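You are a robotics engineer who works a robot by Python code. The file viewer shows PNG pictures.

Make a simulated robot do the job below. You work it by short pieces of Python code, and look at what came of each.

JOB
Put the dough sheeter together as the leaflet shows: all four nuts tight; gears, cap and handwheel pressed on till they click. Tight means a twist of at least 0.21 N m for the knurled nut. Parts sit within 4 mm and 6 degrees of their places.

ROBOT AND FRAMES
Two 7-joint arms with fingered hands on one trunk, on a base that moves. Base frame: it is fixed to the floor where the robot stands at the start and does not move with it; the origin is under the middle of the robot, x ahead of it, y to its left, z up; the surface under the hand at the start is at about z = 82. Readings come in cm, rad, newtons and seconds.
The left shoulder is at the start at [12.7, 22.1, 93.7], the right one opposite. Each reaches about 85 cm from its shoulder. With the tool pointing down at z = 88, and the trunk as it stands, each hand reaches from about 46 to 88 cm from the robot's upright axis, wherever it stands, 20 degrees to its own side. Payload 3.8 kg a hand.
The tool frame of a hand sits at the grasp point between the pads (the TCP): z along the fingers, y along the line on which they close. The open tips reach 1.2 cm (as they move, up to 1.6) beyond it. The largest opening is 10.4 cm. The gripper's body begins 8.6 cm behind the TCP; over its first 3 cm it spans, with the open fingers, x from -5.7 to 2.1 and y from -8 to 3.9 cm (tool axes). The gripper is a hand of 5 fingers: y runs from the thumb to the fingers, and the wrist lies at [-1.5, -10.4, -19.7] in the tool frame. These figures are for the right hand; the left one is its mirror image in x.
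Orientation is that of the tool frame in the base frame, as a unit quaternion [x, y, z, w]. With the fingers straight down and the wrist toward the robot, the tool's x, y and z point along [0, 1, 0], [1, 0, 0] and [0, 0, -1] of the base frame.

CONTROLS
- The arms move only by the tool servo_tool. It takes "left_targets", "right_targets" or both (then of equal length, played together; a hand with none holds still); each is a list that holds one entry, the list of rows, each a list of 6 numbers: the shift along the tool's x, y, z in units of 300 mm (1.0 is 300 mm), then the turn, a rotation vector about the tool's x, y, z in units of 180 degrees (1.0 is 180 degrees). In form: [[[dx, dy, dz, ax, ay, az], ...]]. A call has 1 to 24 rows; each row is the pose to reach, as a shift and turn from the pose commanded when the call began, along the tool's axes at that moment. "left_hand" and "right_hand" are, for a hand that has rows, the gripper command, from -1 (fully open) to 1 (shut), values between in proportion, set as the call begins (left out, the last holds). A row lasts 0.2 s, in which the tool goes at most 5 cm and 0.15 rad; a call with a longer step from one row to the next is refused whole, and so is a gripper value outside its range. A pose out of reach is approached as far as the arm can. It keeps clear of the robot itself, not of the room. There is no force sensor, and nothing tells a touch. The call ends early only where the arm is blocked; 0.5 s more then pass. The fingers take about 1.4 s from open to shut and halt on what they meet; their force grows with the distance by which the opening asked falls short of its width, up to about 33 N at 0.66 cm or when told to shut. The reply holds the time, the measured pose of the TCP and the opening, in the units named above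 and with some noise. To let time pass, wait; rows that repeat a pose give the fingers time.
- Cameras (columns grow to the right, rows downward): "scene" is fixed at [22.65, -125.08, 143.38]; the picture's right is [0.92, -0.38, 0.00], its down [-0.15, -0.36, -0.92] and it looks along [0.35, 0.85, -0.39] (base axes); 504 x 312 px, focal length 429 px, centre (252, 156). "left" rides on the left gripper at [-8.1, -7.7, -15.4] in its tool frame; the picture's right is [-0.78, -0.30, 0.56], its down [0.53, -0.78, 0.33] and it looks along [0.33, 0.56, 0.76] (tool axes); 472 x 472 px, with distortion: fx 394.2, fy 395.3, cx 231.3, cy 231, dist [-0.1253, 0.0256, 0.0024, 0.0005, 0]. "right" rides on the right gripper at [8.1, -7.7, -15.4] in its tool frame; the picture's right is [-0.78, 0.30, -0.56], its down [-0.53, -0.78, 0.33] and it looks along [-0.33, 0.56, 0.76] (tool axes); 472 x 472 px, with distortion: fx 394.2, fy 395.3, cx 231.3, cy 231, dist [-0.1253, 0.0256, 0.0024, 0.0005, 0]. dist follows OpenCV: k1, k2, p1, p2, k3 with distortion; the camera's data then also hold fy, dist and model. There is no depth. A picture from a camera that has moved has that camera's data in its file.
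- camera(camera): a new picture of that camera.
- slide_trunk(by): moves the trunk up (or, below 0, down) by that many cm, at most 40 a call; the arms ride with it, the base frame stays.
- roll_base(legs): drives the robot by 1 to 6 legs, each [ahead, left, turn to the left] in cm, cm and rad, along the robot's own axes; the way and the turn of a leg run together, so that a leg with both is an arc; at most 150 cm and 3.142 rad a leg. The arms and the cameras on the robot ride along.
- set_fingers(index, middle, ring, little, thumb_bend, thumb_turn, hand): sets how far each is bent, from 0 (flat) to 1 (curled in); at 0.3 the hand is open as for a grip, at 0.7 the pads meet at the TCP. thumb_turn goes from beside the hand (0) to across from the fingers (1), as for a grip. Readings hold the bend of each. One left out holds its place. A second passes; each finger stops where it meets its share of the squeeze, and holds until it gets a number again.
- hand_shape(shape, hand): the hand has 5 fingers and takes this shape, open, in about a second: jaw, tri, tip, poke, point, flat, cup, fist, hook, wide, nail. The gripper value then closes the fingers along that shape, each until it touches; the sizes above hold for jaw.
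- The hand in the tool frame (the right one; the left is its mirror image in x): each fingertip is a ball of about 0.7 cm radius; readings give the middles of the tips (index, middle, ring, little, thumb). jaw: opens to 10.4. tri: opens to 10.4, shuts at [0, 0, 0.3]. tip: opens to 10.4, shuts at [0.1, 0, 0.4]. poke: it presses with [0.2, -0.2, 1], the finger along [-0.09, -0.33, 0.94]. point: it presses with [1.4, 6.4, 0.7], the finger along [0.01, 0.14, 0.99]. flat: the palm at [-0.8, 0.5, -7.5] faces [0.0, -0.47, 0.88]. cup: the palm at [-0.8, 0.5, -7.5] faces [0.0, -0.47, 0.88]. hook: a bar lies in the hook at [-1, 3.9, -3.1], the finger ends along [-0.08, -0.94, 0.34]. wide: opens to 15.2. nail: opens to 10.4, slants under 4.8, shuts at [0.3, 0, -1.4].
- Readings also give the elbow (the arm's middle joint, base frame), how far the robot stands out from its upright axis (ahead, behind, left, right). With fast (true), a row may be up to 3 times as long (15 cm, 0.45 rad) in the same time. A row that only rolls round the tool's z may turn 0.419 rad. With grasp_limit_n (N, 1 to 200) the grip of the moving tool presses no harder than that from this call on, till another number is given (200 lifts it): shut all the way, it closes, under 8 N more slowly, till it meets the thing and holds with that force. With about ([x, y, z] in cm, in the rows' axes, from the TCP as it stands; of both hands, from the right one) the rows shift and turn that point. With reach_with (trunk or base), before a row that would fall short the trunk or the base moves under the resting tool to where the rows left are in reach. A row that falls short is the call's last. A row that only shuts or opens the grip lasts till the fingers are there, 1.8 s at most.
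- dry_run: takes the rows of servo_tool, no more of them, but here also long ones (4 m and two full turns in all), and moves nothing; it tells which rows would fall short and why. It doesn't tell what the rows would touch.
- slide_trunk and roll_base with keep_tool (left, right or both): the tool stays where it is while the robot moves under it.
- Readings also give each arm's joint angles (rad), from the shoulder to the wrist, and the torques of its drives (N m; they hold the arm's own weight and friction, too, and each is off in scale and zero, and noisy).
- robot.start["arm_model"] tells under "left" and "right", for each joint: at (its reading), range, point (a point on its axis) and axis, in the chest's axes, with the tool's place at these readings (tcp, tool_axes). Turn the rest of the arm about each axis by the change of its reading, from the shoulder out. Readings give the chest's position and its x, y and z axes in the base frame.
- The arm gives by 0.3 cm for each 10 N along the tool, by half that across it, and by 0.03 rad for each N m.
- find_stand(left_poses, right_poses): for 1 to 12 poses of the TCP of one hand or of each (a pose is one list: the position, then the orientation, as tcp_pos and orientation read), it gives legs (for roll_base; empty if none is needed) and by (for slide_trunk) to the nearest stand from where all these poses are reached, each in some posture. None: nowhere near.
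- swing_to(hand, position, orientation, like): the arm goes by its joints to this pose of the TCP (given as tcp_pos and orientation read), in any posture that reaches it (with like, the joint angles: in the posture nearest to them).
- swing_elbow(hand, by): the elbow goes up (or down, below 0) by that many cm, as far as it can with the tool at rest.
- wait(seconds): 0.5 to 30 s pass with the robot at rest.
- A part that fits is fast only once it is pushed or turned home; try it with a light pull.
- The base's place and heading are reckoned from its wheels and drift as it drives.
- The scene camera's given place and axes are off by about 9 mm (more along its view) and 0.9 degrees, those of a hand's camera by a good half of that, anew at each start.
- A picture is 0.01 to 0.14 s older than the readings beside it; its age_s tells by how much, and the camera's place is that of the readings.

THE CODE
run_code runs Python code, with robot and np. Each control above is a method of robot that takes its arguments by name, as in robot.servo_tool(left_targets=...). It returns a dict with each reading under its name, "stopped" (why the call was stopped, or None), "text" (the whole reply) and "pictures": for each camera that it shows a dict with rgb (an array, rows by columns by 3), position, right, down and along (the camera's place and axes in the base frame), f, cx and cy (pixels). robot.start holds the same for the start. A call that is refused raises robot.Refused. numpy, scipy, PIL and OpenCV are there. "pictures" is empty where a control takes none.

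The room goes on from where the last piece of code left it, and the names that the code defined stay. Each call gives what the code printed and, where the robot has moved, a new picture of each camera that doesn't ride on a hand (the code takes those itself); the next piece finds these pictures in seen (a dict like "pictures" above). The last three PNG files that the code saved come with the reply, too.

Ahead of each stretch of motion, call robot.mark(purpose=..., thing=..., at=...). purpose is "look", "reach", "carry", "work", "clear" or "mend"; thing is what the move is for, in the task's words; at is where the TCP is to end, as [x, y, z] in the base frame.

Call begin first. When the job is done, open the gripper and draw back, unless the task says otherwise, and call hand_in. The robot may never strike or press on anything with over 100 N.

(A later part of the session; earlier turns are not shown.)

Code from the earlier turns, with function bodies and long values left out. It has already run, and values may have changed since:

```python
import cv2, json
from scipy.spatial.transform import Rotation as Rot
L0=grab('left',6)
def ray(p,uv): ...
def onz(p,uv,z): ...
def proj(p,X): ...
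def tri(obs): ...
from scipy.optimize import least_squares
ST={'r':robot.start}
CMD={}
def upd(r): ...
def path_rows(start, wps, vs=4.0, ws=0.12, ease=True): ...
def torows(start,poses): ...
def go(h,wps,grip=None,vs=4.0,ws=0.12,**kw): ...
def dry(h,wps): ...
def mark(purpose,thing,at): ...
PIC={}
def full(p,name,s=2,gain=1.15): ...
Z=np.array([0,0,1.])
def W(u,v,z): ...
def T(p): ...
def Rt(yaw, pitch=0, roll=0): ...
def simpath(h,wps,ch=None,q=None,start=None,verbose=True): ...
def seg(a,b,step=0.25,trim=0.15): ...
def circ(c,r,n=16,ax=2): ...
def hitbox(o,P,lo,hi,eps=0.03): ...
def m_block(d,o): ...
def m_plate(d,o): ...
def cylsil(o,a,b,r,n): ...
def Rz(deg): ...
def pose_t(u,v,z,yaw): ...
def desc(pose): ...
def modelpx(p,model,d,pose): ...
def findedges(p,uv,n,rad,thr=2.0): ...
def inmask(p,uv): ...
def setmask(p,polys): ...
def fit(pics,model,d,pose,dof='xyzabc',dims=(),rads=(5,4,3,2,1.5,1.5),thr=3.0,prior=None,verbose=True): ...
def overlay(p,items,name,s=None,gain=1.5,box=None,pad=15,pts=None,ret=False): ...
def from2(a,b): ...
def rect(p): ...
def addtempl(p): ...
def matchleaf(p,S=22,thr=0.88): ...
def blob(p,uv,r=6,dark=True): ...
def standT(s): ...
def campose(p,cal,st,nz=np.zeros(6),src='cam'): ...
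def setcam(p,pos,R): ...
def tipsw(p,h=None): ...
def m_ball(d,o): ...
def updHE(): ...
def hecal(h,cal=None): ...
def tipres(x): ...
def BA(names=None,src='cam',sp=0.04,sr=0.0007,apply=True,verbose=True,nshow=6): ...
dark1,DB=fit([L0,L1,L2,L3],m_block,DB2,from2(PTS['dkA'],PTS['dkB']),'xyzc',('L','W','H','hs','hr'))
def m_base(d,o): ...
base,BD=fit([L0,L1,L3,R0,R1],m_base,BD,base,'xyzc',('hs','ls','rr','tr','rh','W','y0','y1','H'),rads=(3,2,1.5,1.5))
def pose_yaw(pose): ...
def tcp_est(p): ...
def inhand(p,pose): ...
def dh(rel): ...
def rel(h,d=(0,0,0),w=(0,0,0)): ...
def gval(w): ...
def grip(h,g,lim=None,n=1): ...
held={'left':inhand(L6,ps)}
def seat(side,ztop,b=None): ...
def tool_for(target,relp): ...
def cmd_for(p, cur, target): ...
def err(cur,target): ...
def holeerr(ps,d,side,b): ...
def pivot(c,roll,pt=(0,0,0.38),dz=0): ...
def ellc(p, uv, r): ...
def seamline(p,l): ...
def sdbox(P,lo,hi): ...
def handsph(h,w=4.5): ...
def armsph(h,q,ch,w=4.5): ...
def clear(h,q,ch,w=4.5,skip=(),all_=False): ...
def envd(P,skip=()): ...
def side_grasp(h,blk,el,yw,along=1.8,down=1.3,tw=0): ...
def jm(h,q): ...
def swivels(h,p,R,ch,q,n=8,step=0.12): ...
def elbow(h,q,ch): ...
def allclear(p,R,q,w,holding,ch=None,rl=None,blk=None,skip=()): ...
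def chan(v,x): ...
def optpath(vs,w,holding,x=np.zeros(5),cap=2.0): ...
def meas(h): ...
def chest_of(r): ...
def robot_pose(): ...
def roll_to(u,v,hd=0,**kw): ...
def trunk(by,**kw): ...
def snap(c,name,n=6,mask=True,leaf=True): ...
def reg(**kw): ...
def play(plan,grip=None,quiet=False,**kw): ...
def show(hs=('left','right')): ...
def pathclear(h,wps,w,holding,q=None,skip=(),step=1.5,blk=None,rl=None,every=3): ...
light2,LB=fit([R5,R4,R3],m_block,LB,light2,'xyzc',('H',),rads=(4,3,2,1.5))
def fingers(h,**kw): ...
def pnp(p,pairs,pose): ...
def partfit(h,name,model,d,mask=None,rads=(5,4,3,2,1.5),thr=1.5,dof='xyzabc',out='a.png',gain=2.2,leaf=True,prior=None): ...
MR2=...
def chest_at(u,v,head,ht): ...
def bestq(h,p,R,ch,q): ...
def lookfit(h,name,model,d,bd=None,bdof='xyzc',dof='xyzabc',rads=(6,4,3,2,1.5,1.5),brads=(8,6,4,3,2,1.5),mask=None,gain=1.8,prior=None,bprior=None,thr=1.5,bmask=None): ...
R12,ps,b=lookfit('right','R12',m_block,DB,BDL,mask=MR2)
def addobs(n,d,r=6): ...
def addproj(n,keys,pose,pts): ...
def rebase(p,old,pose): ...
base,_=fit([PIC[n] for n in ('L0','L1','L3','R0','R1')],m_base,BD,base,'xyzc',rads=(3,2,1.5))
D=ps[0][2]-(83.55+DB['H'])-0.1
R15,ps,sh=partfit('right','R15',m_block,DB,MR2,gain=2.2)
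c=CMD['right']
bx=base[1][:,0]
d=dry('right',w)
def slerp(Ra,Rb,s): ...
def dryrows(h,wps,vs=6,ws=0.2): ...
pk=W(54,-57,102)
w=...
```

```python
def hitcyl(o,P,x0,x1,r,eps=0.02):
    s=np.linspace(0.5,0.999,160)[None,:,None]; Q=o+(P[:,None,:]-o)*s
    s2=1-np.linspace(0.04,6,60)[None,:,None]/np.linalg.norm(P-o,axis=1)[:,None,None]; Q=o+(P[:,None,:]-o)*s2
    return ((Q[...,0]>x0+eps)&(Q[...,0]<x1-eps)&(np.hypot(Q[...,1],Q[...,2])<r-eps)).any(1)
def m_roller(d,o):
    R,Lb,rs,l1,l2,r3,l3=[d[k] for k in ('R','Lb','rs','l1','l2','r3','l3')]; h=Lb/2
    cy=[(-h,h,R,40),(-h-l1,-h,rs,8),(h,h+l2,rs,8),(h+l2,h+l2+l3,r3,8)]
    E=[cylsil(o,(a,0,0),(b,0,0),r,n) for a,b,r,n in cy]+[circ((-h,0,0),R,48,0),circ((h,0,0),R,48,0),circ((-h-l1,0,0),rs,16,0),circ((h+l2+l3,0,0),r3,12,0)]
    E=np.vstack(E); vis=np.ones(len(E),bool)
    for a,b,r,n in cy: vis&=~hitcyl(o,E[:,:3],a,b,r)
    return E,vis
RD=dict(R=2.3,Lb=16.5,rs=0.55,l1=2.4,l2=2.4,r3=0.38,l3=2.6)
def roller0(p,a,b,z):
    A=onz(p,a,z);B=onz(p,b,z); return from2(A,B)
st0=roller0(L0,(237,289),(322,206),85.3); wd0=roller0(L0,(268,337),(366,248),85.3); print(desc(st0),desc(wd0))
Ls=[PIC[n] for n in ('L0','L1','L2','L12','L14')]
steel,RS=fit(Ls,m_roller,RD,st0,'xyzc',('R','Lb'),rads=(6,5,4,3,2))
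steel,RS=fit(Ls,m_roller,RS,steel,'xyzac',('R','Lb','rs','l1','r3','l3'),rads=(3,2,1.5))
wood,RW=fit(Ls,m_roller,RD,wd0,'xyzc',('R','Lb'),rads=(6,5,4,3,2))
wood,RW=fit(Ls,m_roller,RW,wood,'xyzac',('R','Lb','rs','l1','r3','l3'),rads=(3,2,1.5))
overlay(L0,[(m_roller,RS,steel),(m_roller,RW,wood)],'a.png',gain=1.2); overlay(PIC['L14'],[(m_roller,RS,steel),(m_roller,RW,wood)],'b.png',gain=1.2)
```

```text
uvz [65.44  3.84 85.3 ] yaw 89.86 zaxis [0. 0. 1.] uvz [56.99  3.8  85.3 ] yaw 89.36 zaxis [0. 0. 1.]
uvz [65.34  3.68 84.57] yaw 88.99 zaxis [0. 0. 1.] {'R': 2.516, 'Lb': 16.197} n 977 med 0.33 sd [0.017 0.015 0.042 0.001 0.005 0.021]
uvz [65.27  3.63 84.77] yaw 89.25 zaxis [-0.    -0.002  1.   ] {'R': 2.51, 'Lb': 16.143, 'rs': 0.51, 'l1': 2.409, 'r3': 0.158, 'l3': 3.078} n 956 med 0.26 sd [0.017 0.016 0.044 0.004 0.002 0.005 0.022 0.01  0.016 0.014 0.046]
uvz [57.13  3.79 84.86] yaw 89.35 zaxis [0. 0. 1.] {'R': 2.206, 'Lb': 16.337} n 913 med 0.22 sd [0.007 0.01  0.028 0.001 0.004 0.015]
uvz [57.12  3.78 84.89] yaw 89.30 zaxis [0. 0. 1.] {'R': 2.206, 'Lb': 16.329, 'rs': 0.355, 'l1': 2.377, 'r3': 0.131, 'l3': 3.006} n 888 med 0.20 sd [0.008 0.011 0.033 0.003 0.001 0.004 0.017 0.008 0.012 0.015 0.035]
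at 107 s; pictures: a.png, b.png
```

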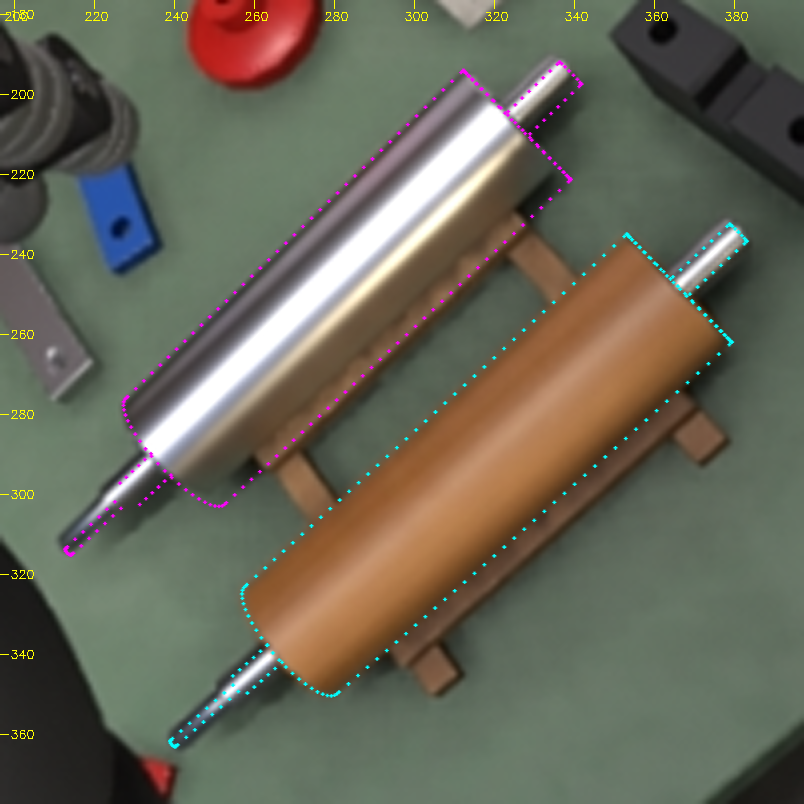

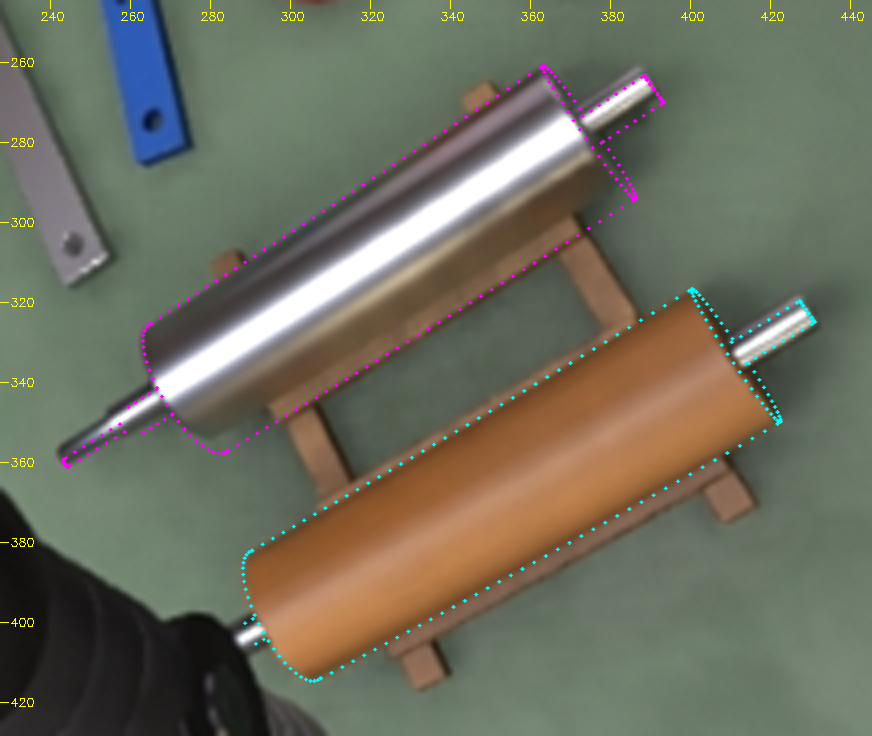

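```python
RD=dict(R=2.2,Lb=16.38,rs=0.52,l1=2.42,l2=2.45,r3=0.35,l3=3.0)
wood,_=fit(Ls,m_roller,RD,wood,'xyzc',rads=(3,2,1.5))
steel,_=fit(Ls,m_roller,RD,(wood[0]+wood[1]@[0,-8.45,0],wood[1]),'xyc',rads=(2.5,2,1.5))
overlay(PIC['L12'],[(m_roller,RD,steel),(m_roller,RD,wood)],'a.png',gain=1.2)
print('rail',[(T(X).round(2),e) for X,e in (tri([(L0,(298.3,343)),(PIC['L12'],(298,406)),(PIC['L14'],(326.5,408.5))]),tri([(L0,(370,279)),(PIC['L12'],(404.5,352.5)),(PIC['L14'],(410,363))]))])
def m_slot(d,o):
    sw,sd,cw,cd,Wd=d['sw'],d['sd'],d['cw'],d['cd'],2.2; E=[]
    for s in (-1,1):
        E+=[seg((s*cw/2,-1.1,0),(s*cw/2,1.1,0),8),seg((s*sw/2,-1.1,-cd),(s*sw/2,1.1,-cd),8),seg((s*sw/2,-1.1,-sd),(s*sw/2,1.1,-sd),8)]
        for t in (-1,1): E+=[seg((s*sw/2,t*1.1,-cd),(s*sw/2,t*1.1,-sd),5)]
        E+=[seg((-sw/2,s*1.1,-sd),(sw/2,s*1.1,-sd),5)]
    E=np.vstack(E); P=E[:,:3]
    return E,~(hitbox(o,P,(-4.2,-1.1,-4.8),(-sw/2,1.1,-cd))|hitbox(o,P,(sw/2,-1.1,-4.8),(4.2,1.1,-cd))|hitbox(o,P,(-4.2,-1.1,-4.8),(-cw/2,1.1,0))|hitbox(o,P,(cw/2,-1.1,-4.8),(4.2,1.1,0))|hitbox(o,P,(-4.2,-1.1,-4.8),(4.2,1.1,-sd)))
p_,_=fit([R12],m_block,DB,(tcp_est(R12)[0]+tcp_est(R12)[1]@held['right'][0],tcp_est(R12)[1]@held['right'][1]),'xyzabc',thr=1.5)
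_,SL=fit([R12],m_slot,dict(sw=1.25,sd=1.25,cw=1.7,cd=0.22),p_,'',('sw','sd','cw','cd'),rads=(3,2,1.5),thr=1.5); overlay(R12,[(m_slot,SL,p_)],'b.png',gain=2.5)
```

```text
uvz [57.14  3.81 84.82] yaw 89.33 zaxis [0. 0. 1.] {} n 913 med 0.26 sd [0.007 0.007 0.025 0.001]
uvz [65.58  3.71 84.82] yaw 89.37 zaxis [0. 0. 1.] {} n 1017 med 0.28 sd [0.004 0.007 0.001]
rail [(array([54.79,  9.91, 82.79]), array([0.03, 0.04, 0.01])), (array([54.68, -2.14, 82.93]), array([0.01, 0.13, 0.12]))]
uvz [ 55.02 -39.24 104.61] yaw -6.56 zaxis [ 0.018 -0.007  1.   ] {} n 151 med 0.14 sd [0.009 0.014 0.03  0.002 0.005 0.002]
uvz [ 55.02 -39.24 104.61] yaw -6.56 zaxis [ 0.018 -0.007  1.   ] {'sw': 1.31, 'sd': 1.398, 'cw': 1.699, 'cd': 0.211} n 63 med 0.06 sd [0.011 0.016 0.016 0.017]
at 107 s; pictures: a.png, b.png
```

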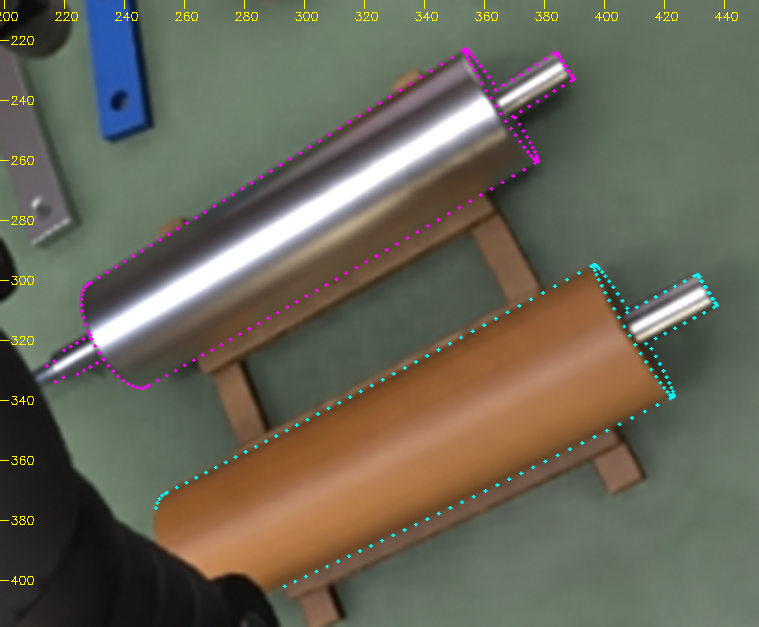

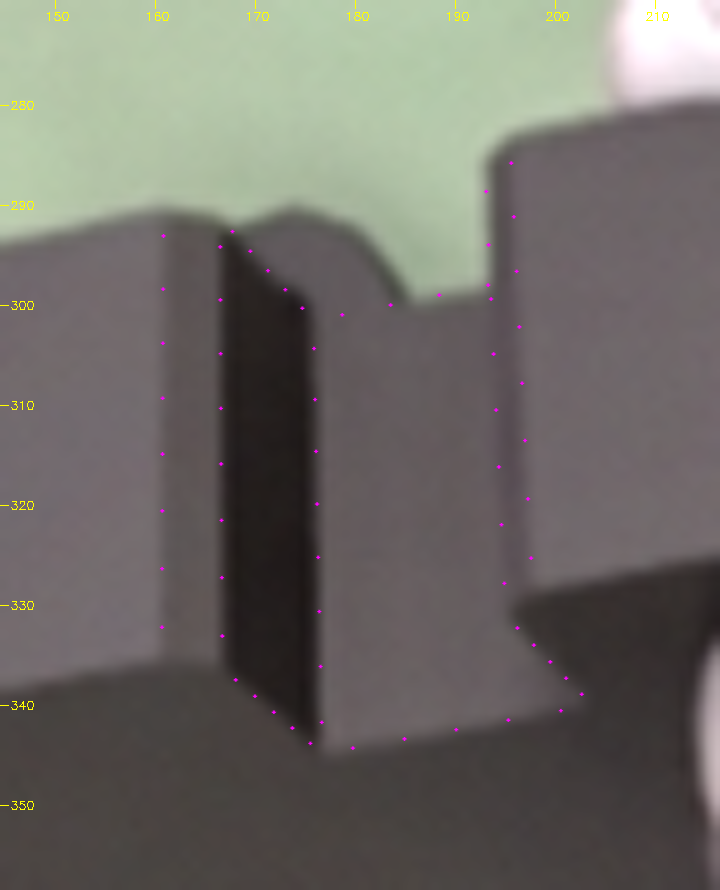

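```python
DB.update(sw=1.7); LB.update(sw=1.7,H=4.1)
def rollerseat(z,b=None):
    b=b or base; x=-b[1][:,1]; return (b[0]+[0,0,z],np.c_[x,np.cross(Z,x),Z])
Rg=Rt(pose_yaw(steel)-90); pg=steel[0]-Rg@[0.4,0,0]+[0,0,0.1]
pl=rollerseat(3.95); Rp=Rt(-186.1,-20); pp=pl[0]-Rp@[0.4,0,0.1]
print(T(Rp[:,1]).round(2),T(pp+Rp@[1.5,-10.4,-19.7]))
w=[(pg+[0,0,10],Rg),(pg,Rg),(pg+[0,0,9],Rg),(W(60,-8,104),Rt(-93,-8)),(pp+[0,0,14],Rp),(pp,Rp)]
simpath('left',w)
if dryrows('left',w):
    mark('reach','steel roller',pg)
    r=upd(robot.hand_shape(shape='jaw',hand='left'))
    go('left',[(pg+[0,0,12],Rg),(pg+[0,0,4.5],Rg,3)],grip=gval(6.2),grasp_limit_n=200)
    print(ST['r']['left_fingertips'])
    L15=snap('left','L15',mask=False); full(L15,'a.png',2,1.3); overlay(L15,[(m_roller,RD,steel),(m_roller,RD,wood)],'b.png',gain=1.3,box=(100,100,472,472),s=3)
```

```text
[-0.93  0.1  -0.34] [ 58.85585764 -31.74323888 109.56744479]
sim worst 0.0001 q [ 1.47  0.04 -1.36  1.2   1.54 -1.8  -2.02]
dry 24 left hand would fall short: row 22, 23, 24 (row 22: joint 2, 3, 5, 7 at its end (1 is at the shoulder); short by 0.5 cm and 0.908 rad; another posture of the arm reaches the last pose; with reach_with the robot looks for a place from which the rows are in reach)
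left
at 109 s; pictures: scene
```

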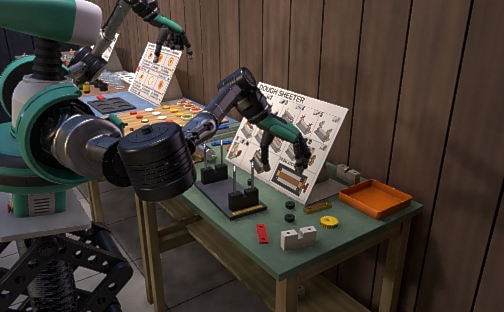

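```python
def torows(start,poses):
    p0,R0=start; out=[]; prev=np.zeros(3)
    for p,R in poses:
        rv=Rot.from_matrix(R0.T@R).as_rotvec(); a=np.linalg.norm(rv)
        if a>1e-6:
            alt=rv*(1-2*np.pi/a)
            if np.linalg.norm(alt-prev)<np.linalg.norm(rv-prev): rv=alt
        prev=rv; out.append(list(np.r_[R0.T@(p-p0)/30.0,rv/np.pi]))
    return out
if dryrows('left',w):
    mark('reach','steel roller',pg)
    r=upd(robot.hand_shape(shape='jaw',hand='left'))
    go('left',[(pg+[0,0,12],Rg),(pg+[0,0,4.5],Rg,3)],grip=gval(6.2),grasp_limit_n=200)
    print(ST['r']['left_fingertips'])
    L15=snap('left','L15',mask=False); full(L15,'a.png',2,1.3); overlay(L15,[(m_roller,RD,steel),(m_roller,RD,wood)],'b.png',gain=1.3,box=(100,100,472,472),s=3)
```

```text
dry 24 ok
left uvz [65.45  3.48 89.46] d [-0.13  0.17  0.04] drot [-0.2 -0.1  0.2] yaw -0.4 z [ 0. -0. -1.] w 6.25 q [ 1.13  1.16 -1.02  1.95  0.89 -1.19  0.85] elb [ 30.  26. 107.] t 114.3
[[-0.57, 3.79, 0.44], [1.13, 3.73, 0.41], [2.79, 3.91, 0.0], [4.29, 4.11, -1.16], [0.0, -3.91, 0.28]]
L15 leaf pts 2
at 114 s; pictures: scene, a.png, b.png
```

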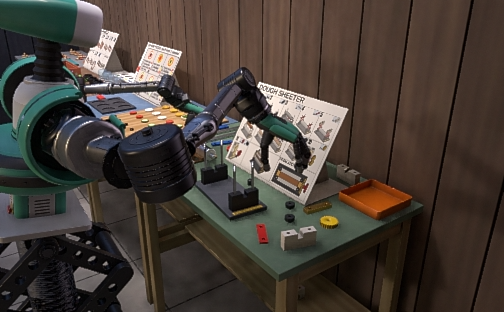

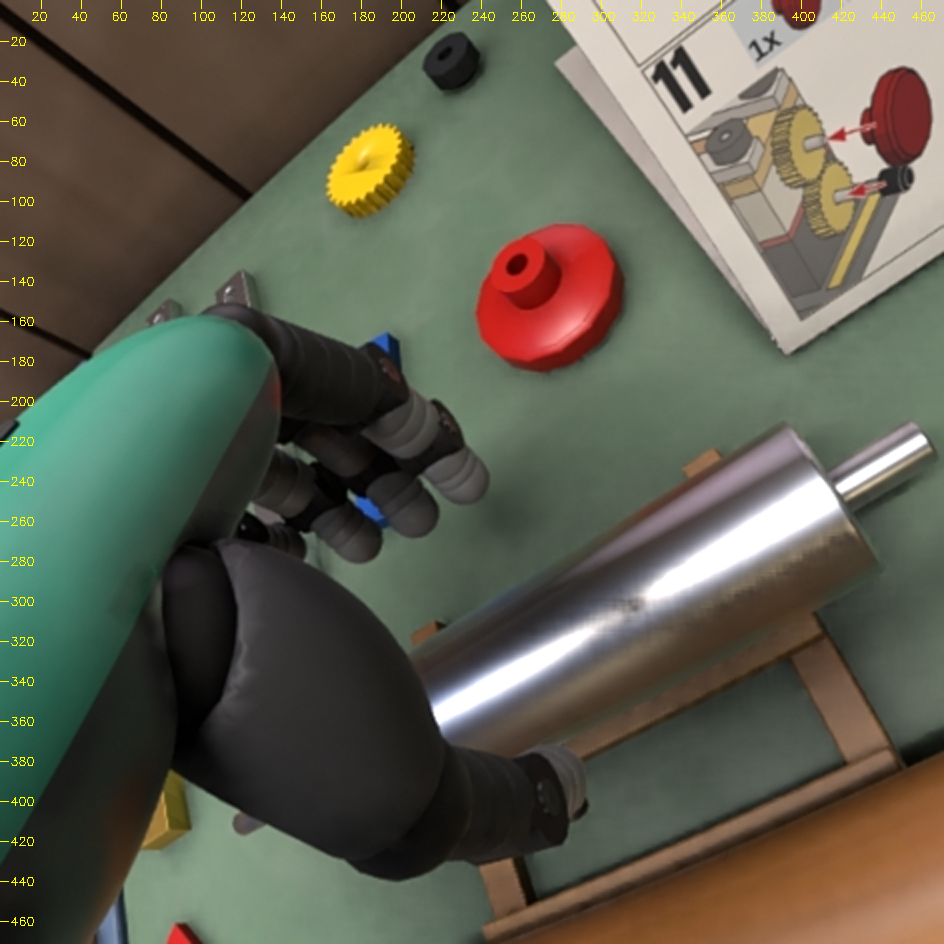

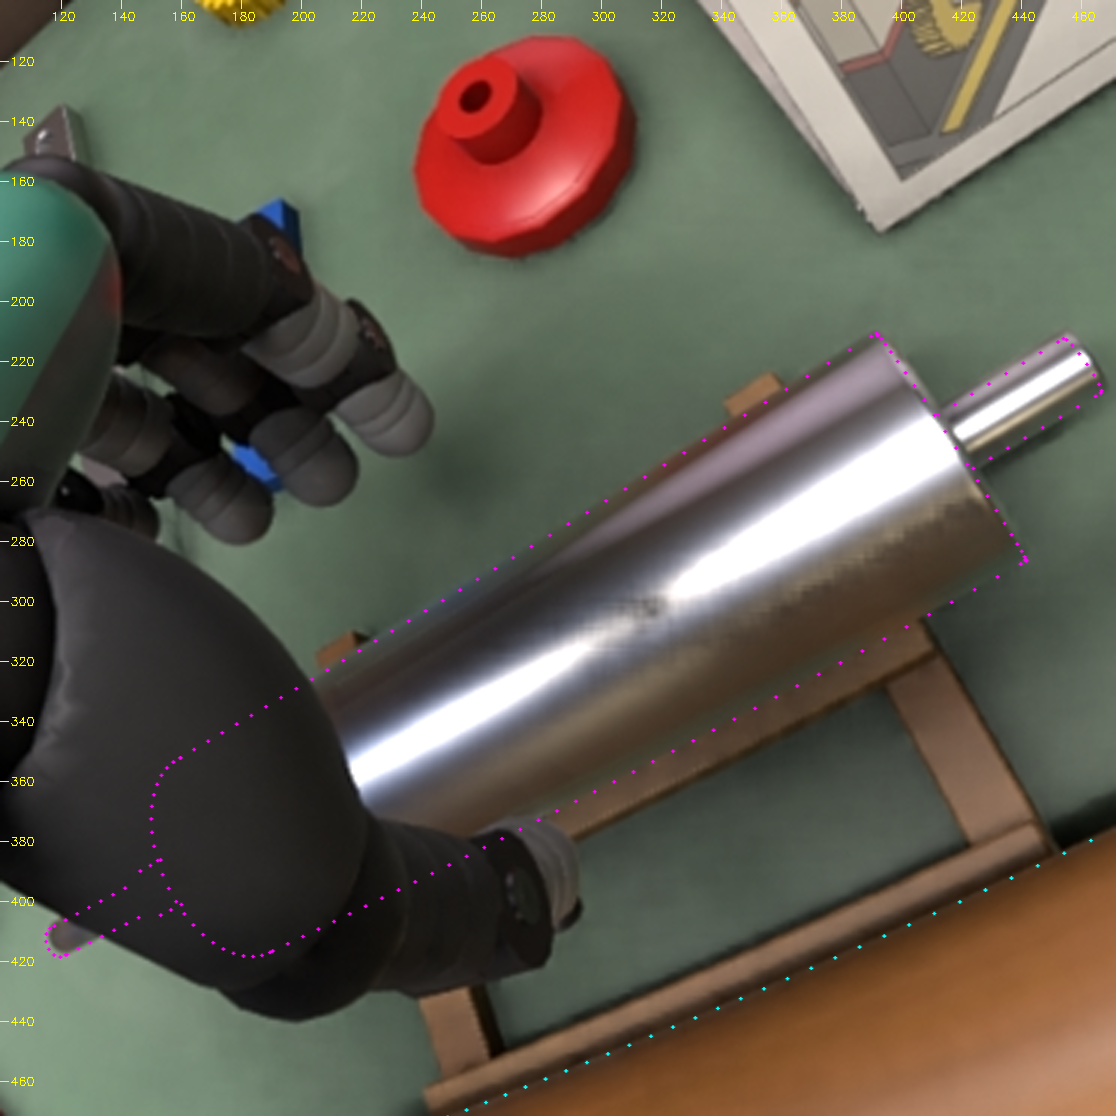

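```python
t,Rc=tcp_est(L15); off=CMD['left'][0]-t; print(T(off).round(2))
go('left',[(pg+off,Rg)],vs=1.6)
tq0=np.array(ST['r']['left_joint torques'])
grip('left',1)
L16=snap('left','L16',mask=False); held['left']=inhand(L16,steel)
mark('carry','steel roller',pp)
go('left',[rel('left',w=(0,0,2.0))],vs=0.8)
print(tq0,np.array(ST['r']['left_joint torques']),ST['r']['left_fingertips'])
L17=snap('left','L17',mask=False); t,Rc=tcp_est(L17); ps=(t+Rc@held['left'][0],Rc@held['left'][1])
overlay(L16,[(m_roller,RD,steel)],'a.png',gain=1.3,box=(50,100,472,472),s=2);overlay(L17,[(m_roller,RD,ps)],'b.png',gain=1.3,box=(50,100,472,472),s=3)
```

```text
[-0.01 -0.12 -0.17]
left uvz [65.4   3.2  84.97] d [-0.16  0.    0.22] drot [-0.2 -0.1  0.2] yaw -0.4 z [ 0. -0. -1.] w 6.25 q [ 1.05  1.14 -1.06  1.92  0.8  -1.11  0.88] elb [ 30.  26. 106.] t 115.4
left uvz [65.56  3.27 84.76] d [-0.    0.07  0.01] drot [-0.3 -0.2 -0.1] yaw -0.8 z [ 0.   -0.01 -1.  ] w 3.23 q [ 1.05  1.13 -1.06  1.92  0.8  -1.1   0.88] elb [ 30.  26. 106.] t 117.2
[[-0.57, 2.52, 0.38], [1.14, 2.64, 0.45], [2.7, 2.7, -0.04], [4.3, 2.39, -1.24], [0.06, -2.56, 0.3]] [0.56, 0.56, 0.56, 0.59, 0.55, 1.0]
L16 leaf pts 1
left uvz [65.73  3.28 86.73] d [ 0.16  0.08 -0.02] drot [-0.3 -0.   0.2] yaw -0.4 z [-0.   -0.01 -1.  ] w 3.1 q [ 1.08  1.14 -1.03  1.93  0.84 -1.15  0.87] elb [ 30.  26. 106.] t 118.6
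[10.89  5.82  7.57  1.32 -0.64  0.43  0.04] [13.37  5.59  9.77  1.36 -0.94  0.87  0.08] [[-0.58, 2.5, 0.39], [1.24, 2.52, 0.43], [2.71, 2.42, 0.07], [4.24, 2.14, -1.25], [-0.18, -2.61, 0.28]]
L17 leaf pts 1
at 119 s; pictures: scene, a.png, b.png
```

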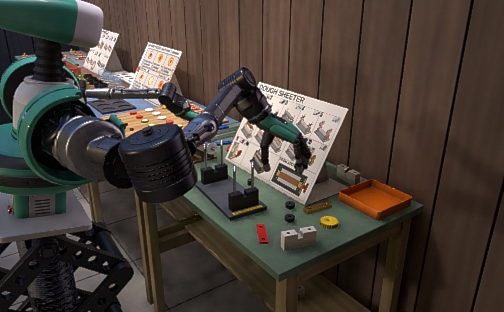

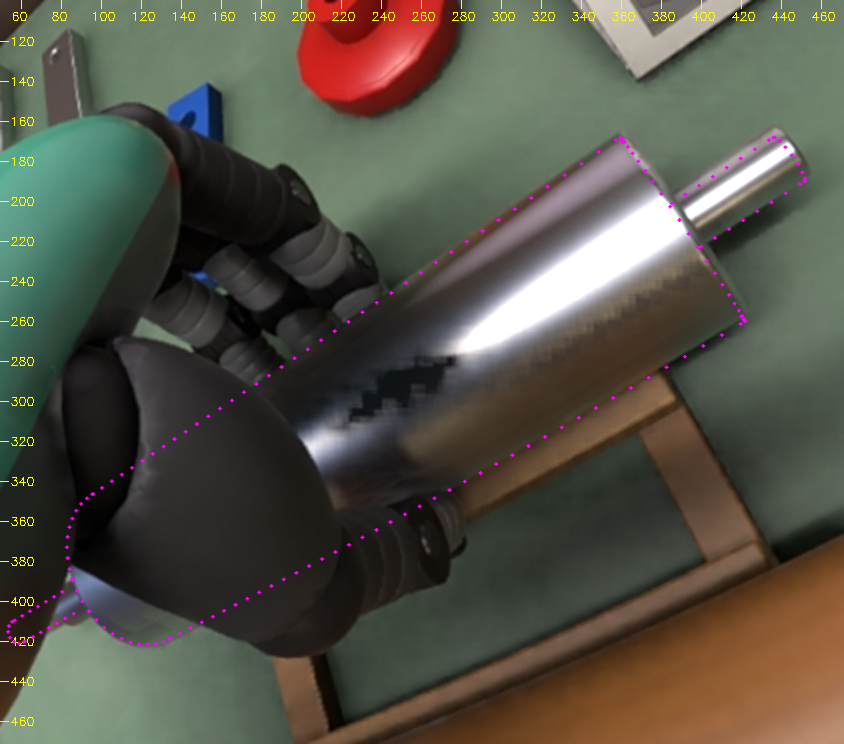

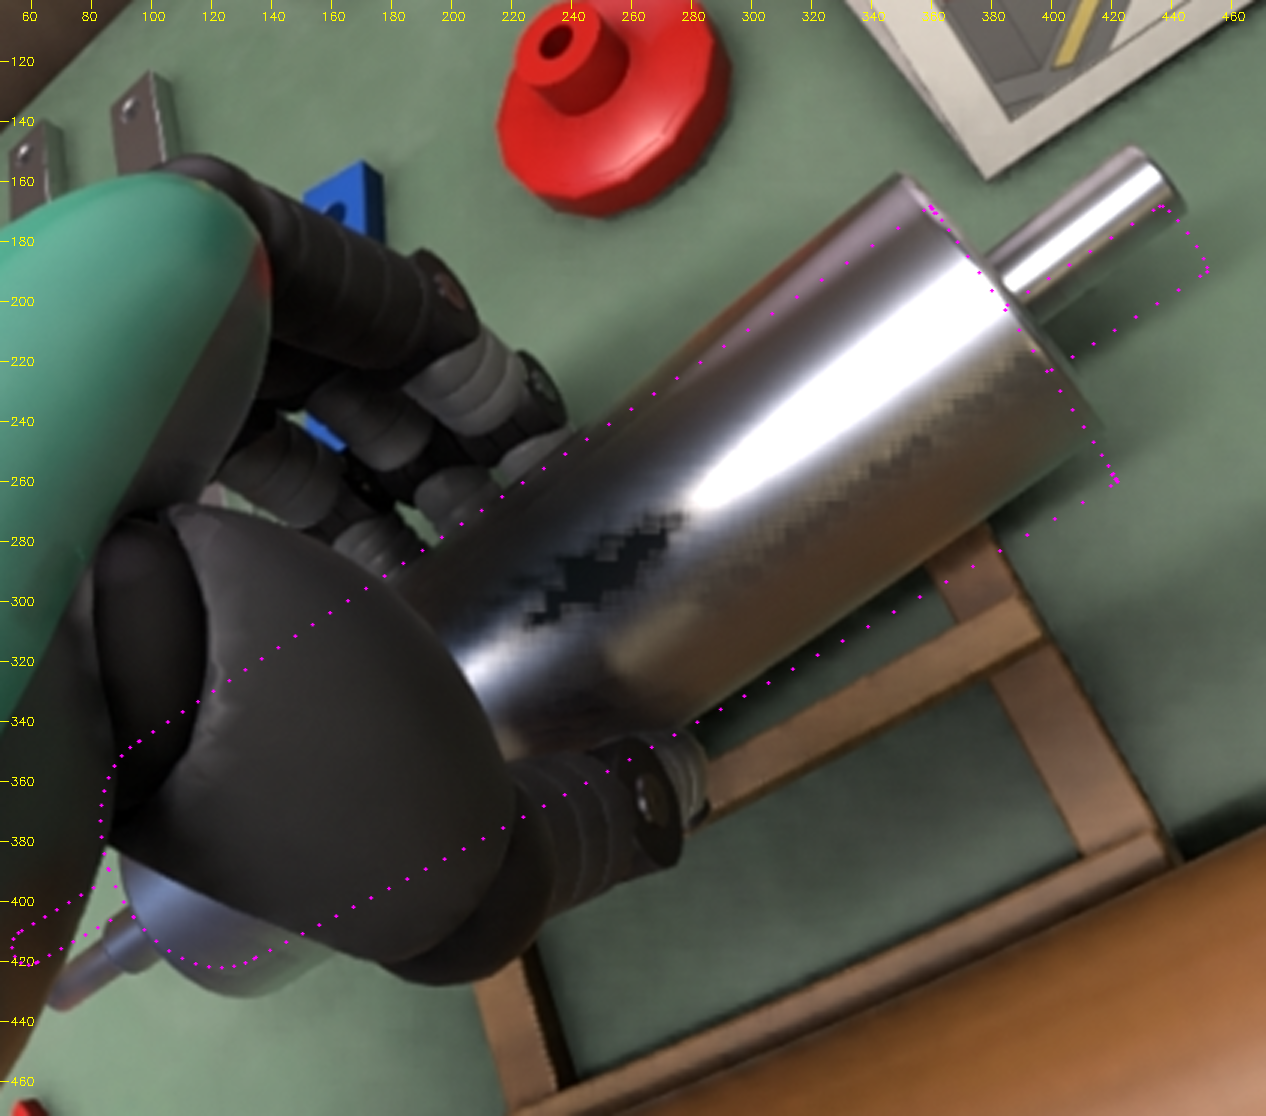

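```python
L17=snap('left','L17',mask=False); 
MLr=[[(0,212),(30,183),(105,150),(160,166),(200,182),(238,230),(242,246),(185,290),(210,325),(222,352),(262,340),(287,340),(288,376),(272,392),(232,406),(200,432),(165,422),(86,384),(60,472),(0,472)]]
setmask(L17,MLr)
ps=pnp(L17,[((-8.19-2.42,0,0),(436,159.5)),((8.19+5.45,0,0),(68,431.5)),((-8.19,0,0),(384,200)),((8.19+2.45,0,0),(91,415.5))],ps)
ps,_=fit([L17],m_roller,RD,ps,'xyzabc',rads=(4,3,2,1.5),prior=[1,1,1,.1,.1,.1])
ps,RD2=fit([L17],m_roller,RD,ps,'xyzabc',('rs','r3','l1','l3'),rads=(3,2,1.5),prior=[1,1,1,.1,.1,.1]); held['left']=inhand(L17,ps); print(dh(held['left']))
overlay(L17,[(m_roller,RD2,ps)],'b.png',gain=1.3,box=(50,100,472,472),s=3)
```

```text
L17 leaf pts 1
pnp res 2.4
uvz [65.5  3.7 86.8] yaw 93.72 zaxis [0.006 0.049 0.999] {} n 120 med 0.17 sd [0.009 0.005 0.021 0.022 0.072 0.006]
uvz [65.51  3.7  86.78] yaw 93.69 zaxis [0.004 0.045 0.999] {'rs': 0.557, 'r3': 0.393, 'l1': 2.447, 'l3': 0.032} n 110 med 0.16 sd [9.0000e-03 7.0000e-03 2.2000e-02 3.8000e-02 1.2800e-01 6.0000e-03
 1.1000e-02 5.9000e-02 1.8000e-02 7.4161e+01]
pos [ 0.36 -0.09 -0.03] x [ 0.997 -0.071  0.039] z [ 0.039  0.004 -0.999]
at 119 s; pictures: b.png
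```

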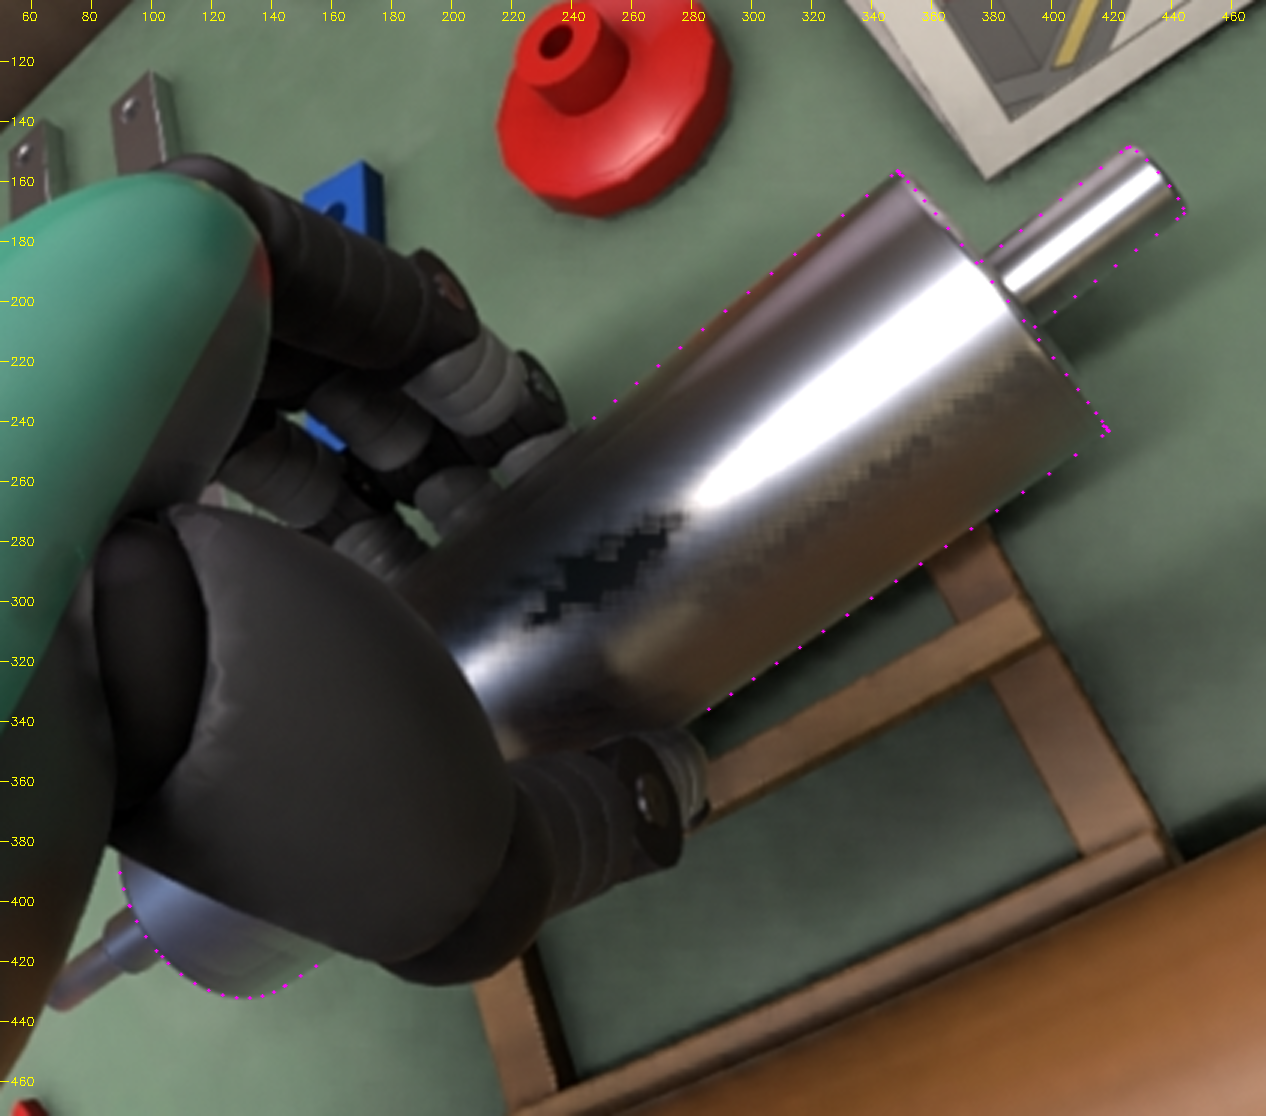

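```python
RD.update(rs=0.57,r3=0.39,l1=2.45,l3=3.0)
MLr=[[(0,212),(30,183),(105,150),(160,166),(200,182),(238,230),(242,246),(185,290),(210,325),(222,352),(262,340),(287,340),(288,376),(272,392),(232,406),(200,432),(165,422),(86,384),(66,428),(45,472),(0,472)]]
setmask(L17,MLr); ps,_=fit([L17],m_roller,RD,ps,'xyzabc',rads=(3,2,1.5),prior=[1,1,1,.1,.1,.1]); held['left']=inhand(L17,ps); print(dh(held['left']))
def align(a,b):
    v=np.cross(a,b); s=np.linalg.norm(v); return np.eye(3) if s<1e-9 else Rot.from_rotvec(v/s*np.arctan2(s,a@b)).as_matrix()
def axis_target(cur,pt,ax,k=0,pre=np.eye(3)):
    R=pre@cur[1]; return (pt,align(R[:,k],ax)@R)
t,Rc=tcp_est(L17); pre=Rt(-186.1,-20)@Rc.T; s0=rollerseat(15.5)
c=cmd_for(L17,ps,axis_target(ps,s0[0],s0[1][:,0],0,pre)); c0=CMD['left']
w=[(c0[0]+[0,0,8],c0[1],2.5),(W(62,-2,102),Rt(-35,-3)),(W(59,-14,104),Rt(-105,-10)),(c[0]+[0,0,3],c[1]),(c[0],c[1],1.5)]
if dryrows('left',w):
    go('left',w,vs=3.5,ws=0.11)
    BDD=dict(BD,z0=[4.8,4.8],occ=[((-4.2,8.4,0),(4.2,10.6,4.8)),((-4.2,-10.6,0),(4.2,-8.4,4.8))])
    L18,ps,b=lookfit('left','L18',m_roller,RD,BDD,mask=MLr,prior=[1,1,1,.1,.1,.1],gain=1.4)
```

```text
uvz [65.51  3.7  86.78] yaw 93.73 zaxis [-0.009  0.042  0.999] {} n 121 med 0.19 sd [0.008 0.005 0.017 0.036 0.12  0.006]
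pos [ 0.36 -0.08 -0.02] x [ 0.997 -0.072  0.037] z [ 0.036 -0.008 -0.999]
dry 24 ok
left uvz [ 55.9  -30.02  99.06] d [-0.06  0.09  0.16] drot [-0.1 -0.3  0.1] yaw -190.6 z [ 0.34 -0.08 -0.94] w 3.05 q [ 1.84  0.04 -1.51  1.19  1.92 -1.81 -2.07] elb [ 45.  -2. 118.] t 127.3
L18 leaf pts 0
uvz [ 56.01 -30.45  98.85] yaw -95.10 zaxis [-0.377  0.052  0.925] {} n 118 med 0.23 sd [0.006 0.007 0.028 0.005 0.035 0.001]
 in hand pos [0.37 0.1  0.31] x [ 0.995 -0.1    0.031] z [ 0.034  0.036 -0.999] shift 0.39
uvz [ 56.2  -30.42  83.53] yaw -6.42 zaxis [0. 0. 1.] {} n 176 med 0.24 sd [0.006 0.005 0.015 0.001]
at 127 s; pictures: scene, a.png, b.png
```

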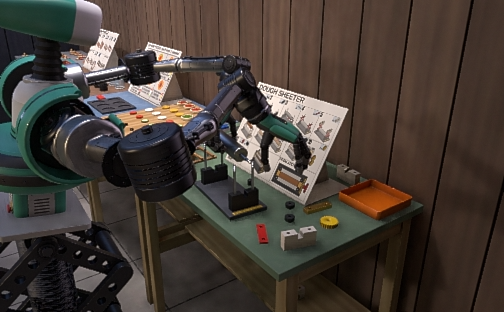

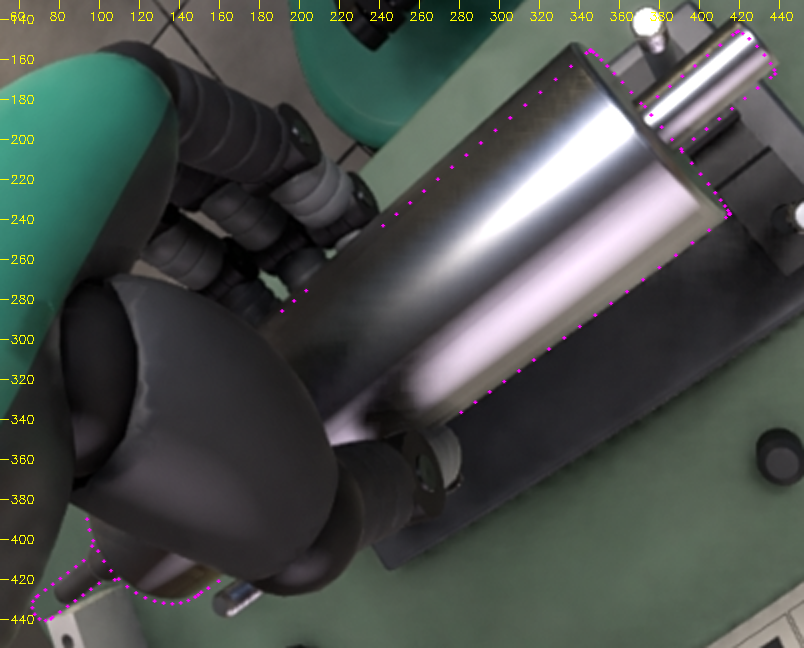

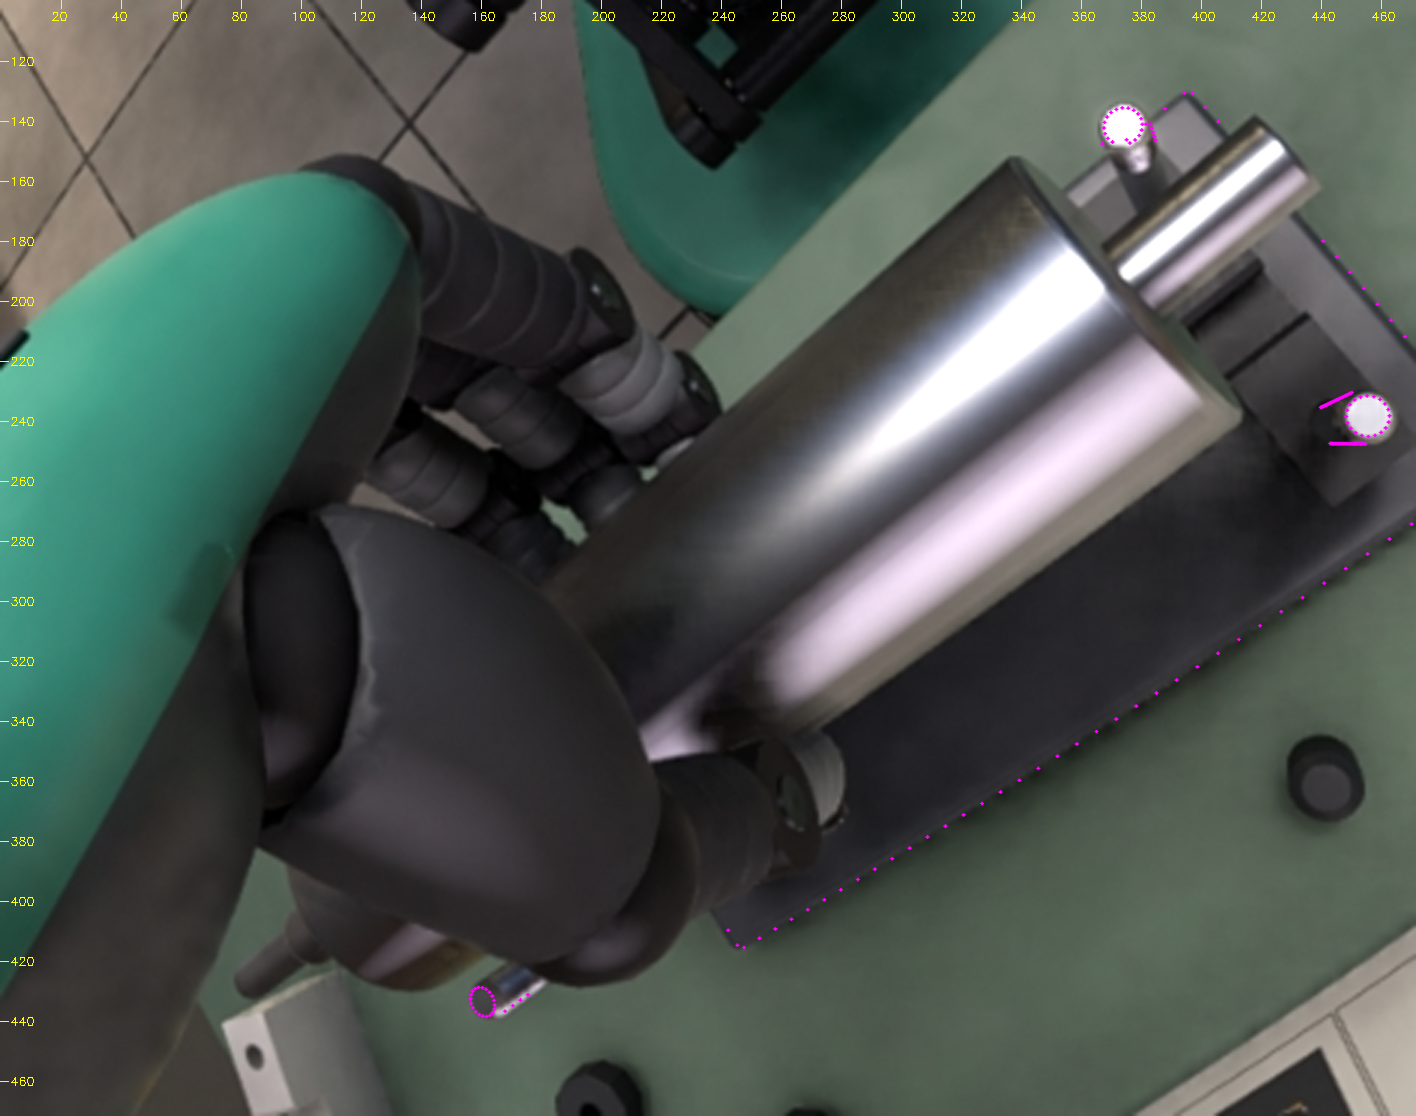

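```python
def rollerpnp(p,ps,pts,sil):
    # pts: (x on axis, pixel); sil: (radius, pixel on the outline)
    def f(x):
        R=Rot.from_rotvec(x[3:]).as_matrix()@ps[1]; c=ps[0]+x[:3]; a=R[:,0]; r=[(proj(p,c+a*s)-np.array(uv))*0.5 for s,uv in pts]; o=np.array(p['position'])
        for rad,uv in sil:
            v=ray(p,uv)[0]; n=np.cross(v,a); n/=np.linalg.norm(n); r.append([(abs((c-o)@n)-rad)*20])
        return np.r_[np.concatenate(r),x[3:]*1.0]
    s=least_squares(f,np.zeros(6)); print('res',s.fun[:-3].round(1)); x=s.x; return (ps[0]+x[:3],Rot.from_rotvec(x[3:]).as_matrix()@ps[1])
ps=rollerpnp(L18,ps,[(-10.64,(428.5,150.5)),(13.64,(82,426.5)),(-8.19,(375,196))],[(2.2,(336,152)),(2.2,(260,220)),(2.2,(412,240)),(2.2,(300,322)),(2.2,(155,424)),(0.57,(416,139)),(0.57,(439,163))])
print(desc(ps),T(ps[1][:,0]))
ps,_=fit([L18],m_roller,RD,ps,'xyzabc',rads=(3,2,1.5),prior=[1,1,1,.1,.1,.1],thr=2); held['left']=inhand(L18,ps); print(dh(held['left']),T(ps[1][:,0]))
overlay(L18,[(m_roller,RD,ps)],'a.png',gain=1.6,box=(50,100,472,472),s=3)
L19=snap('left','L19',mask=False,leaf=False); print(np.abs(cv2.GaussianBlur(L19['rgb']/L19['rgb'].mean()-L18['rgb']/L18['rgb'].mean(),(0,0),1)).max(), ST['r']['left_fingertips'])
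```

```text
res [-0.5  0.1  0.3  0.6 -0.  -0.8 -0.1  0.2 -0.5 -0.6  0.7  0.5  0.6]
uvz [ 55.99 -30.55  99.4 ] yaw -95.44 zaxis [-0.386 -0.045  0.921] [-0.09435901 -0.99166076 -0.08777997]
uvz [ 55.99 -30.53  99.5 ] yaw -95.54 zaxis [-0.398 -0.053  0.916] {} n 143 med 0.27 sd [0.004 0.005 0.017 0.017 0.133 0.013]
pos [ 0.46 -0.12 -0.29] x [ 0.989 -0.051  0.14 ] z [ 0.142  0.04  -0.989] [-0.09603128 -0.99039399 -0.09948737]
0.019969825 [[-0.61, 2.41, 0.38], [1.2, 2.52, 0.32], [2.89, 2.42, 0.0], [4.32, 2.1, -1.21], [-0.03, -2.47, 0.16]]
at 127 s; pictures: a.png
```

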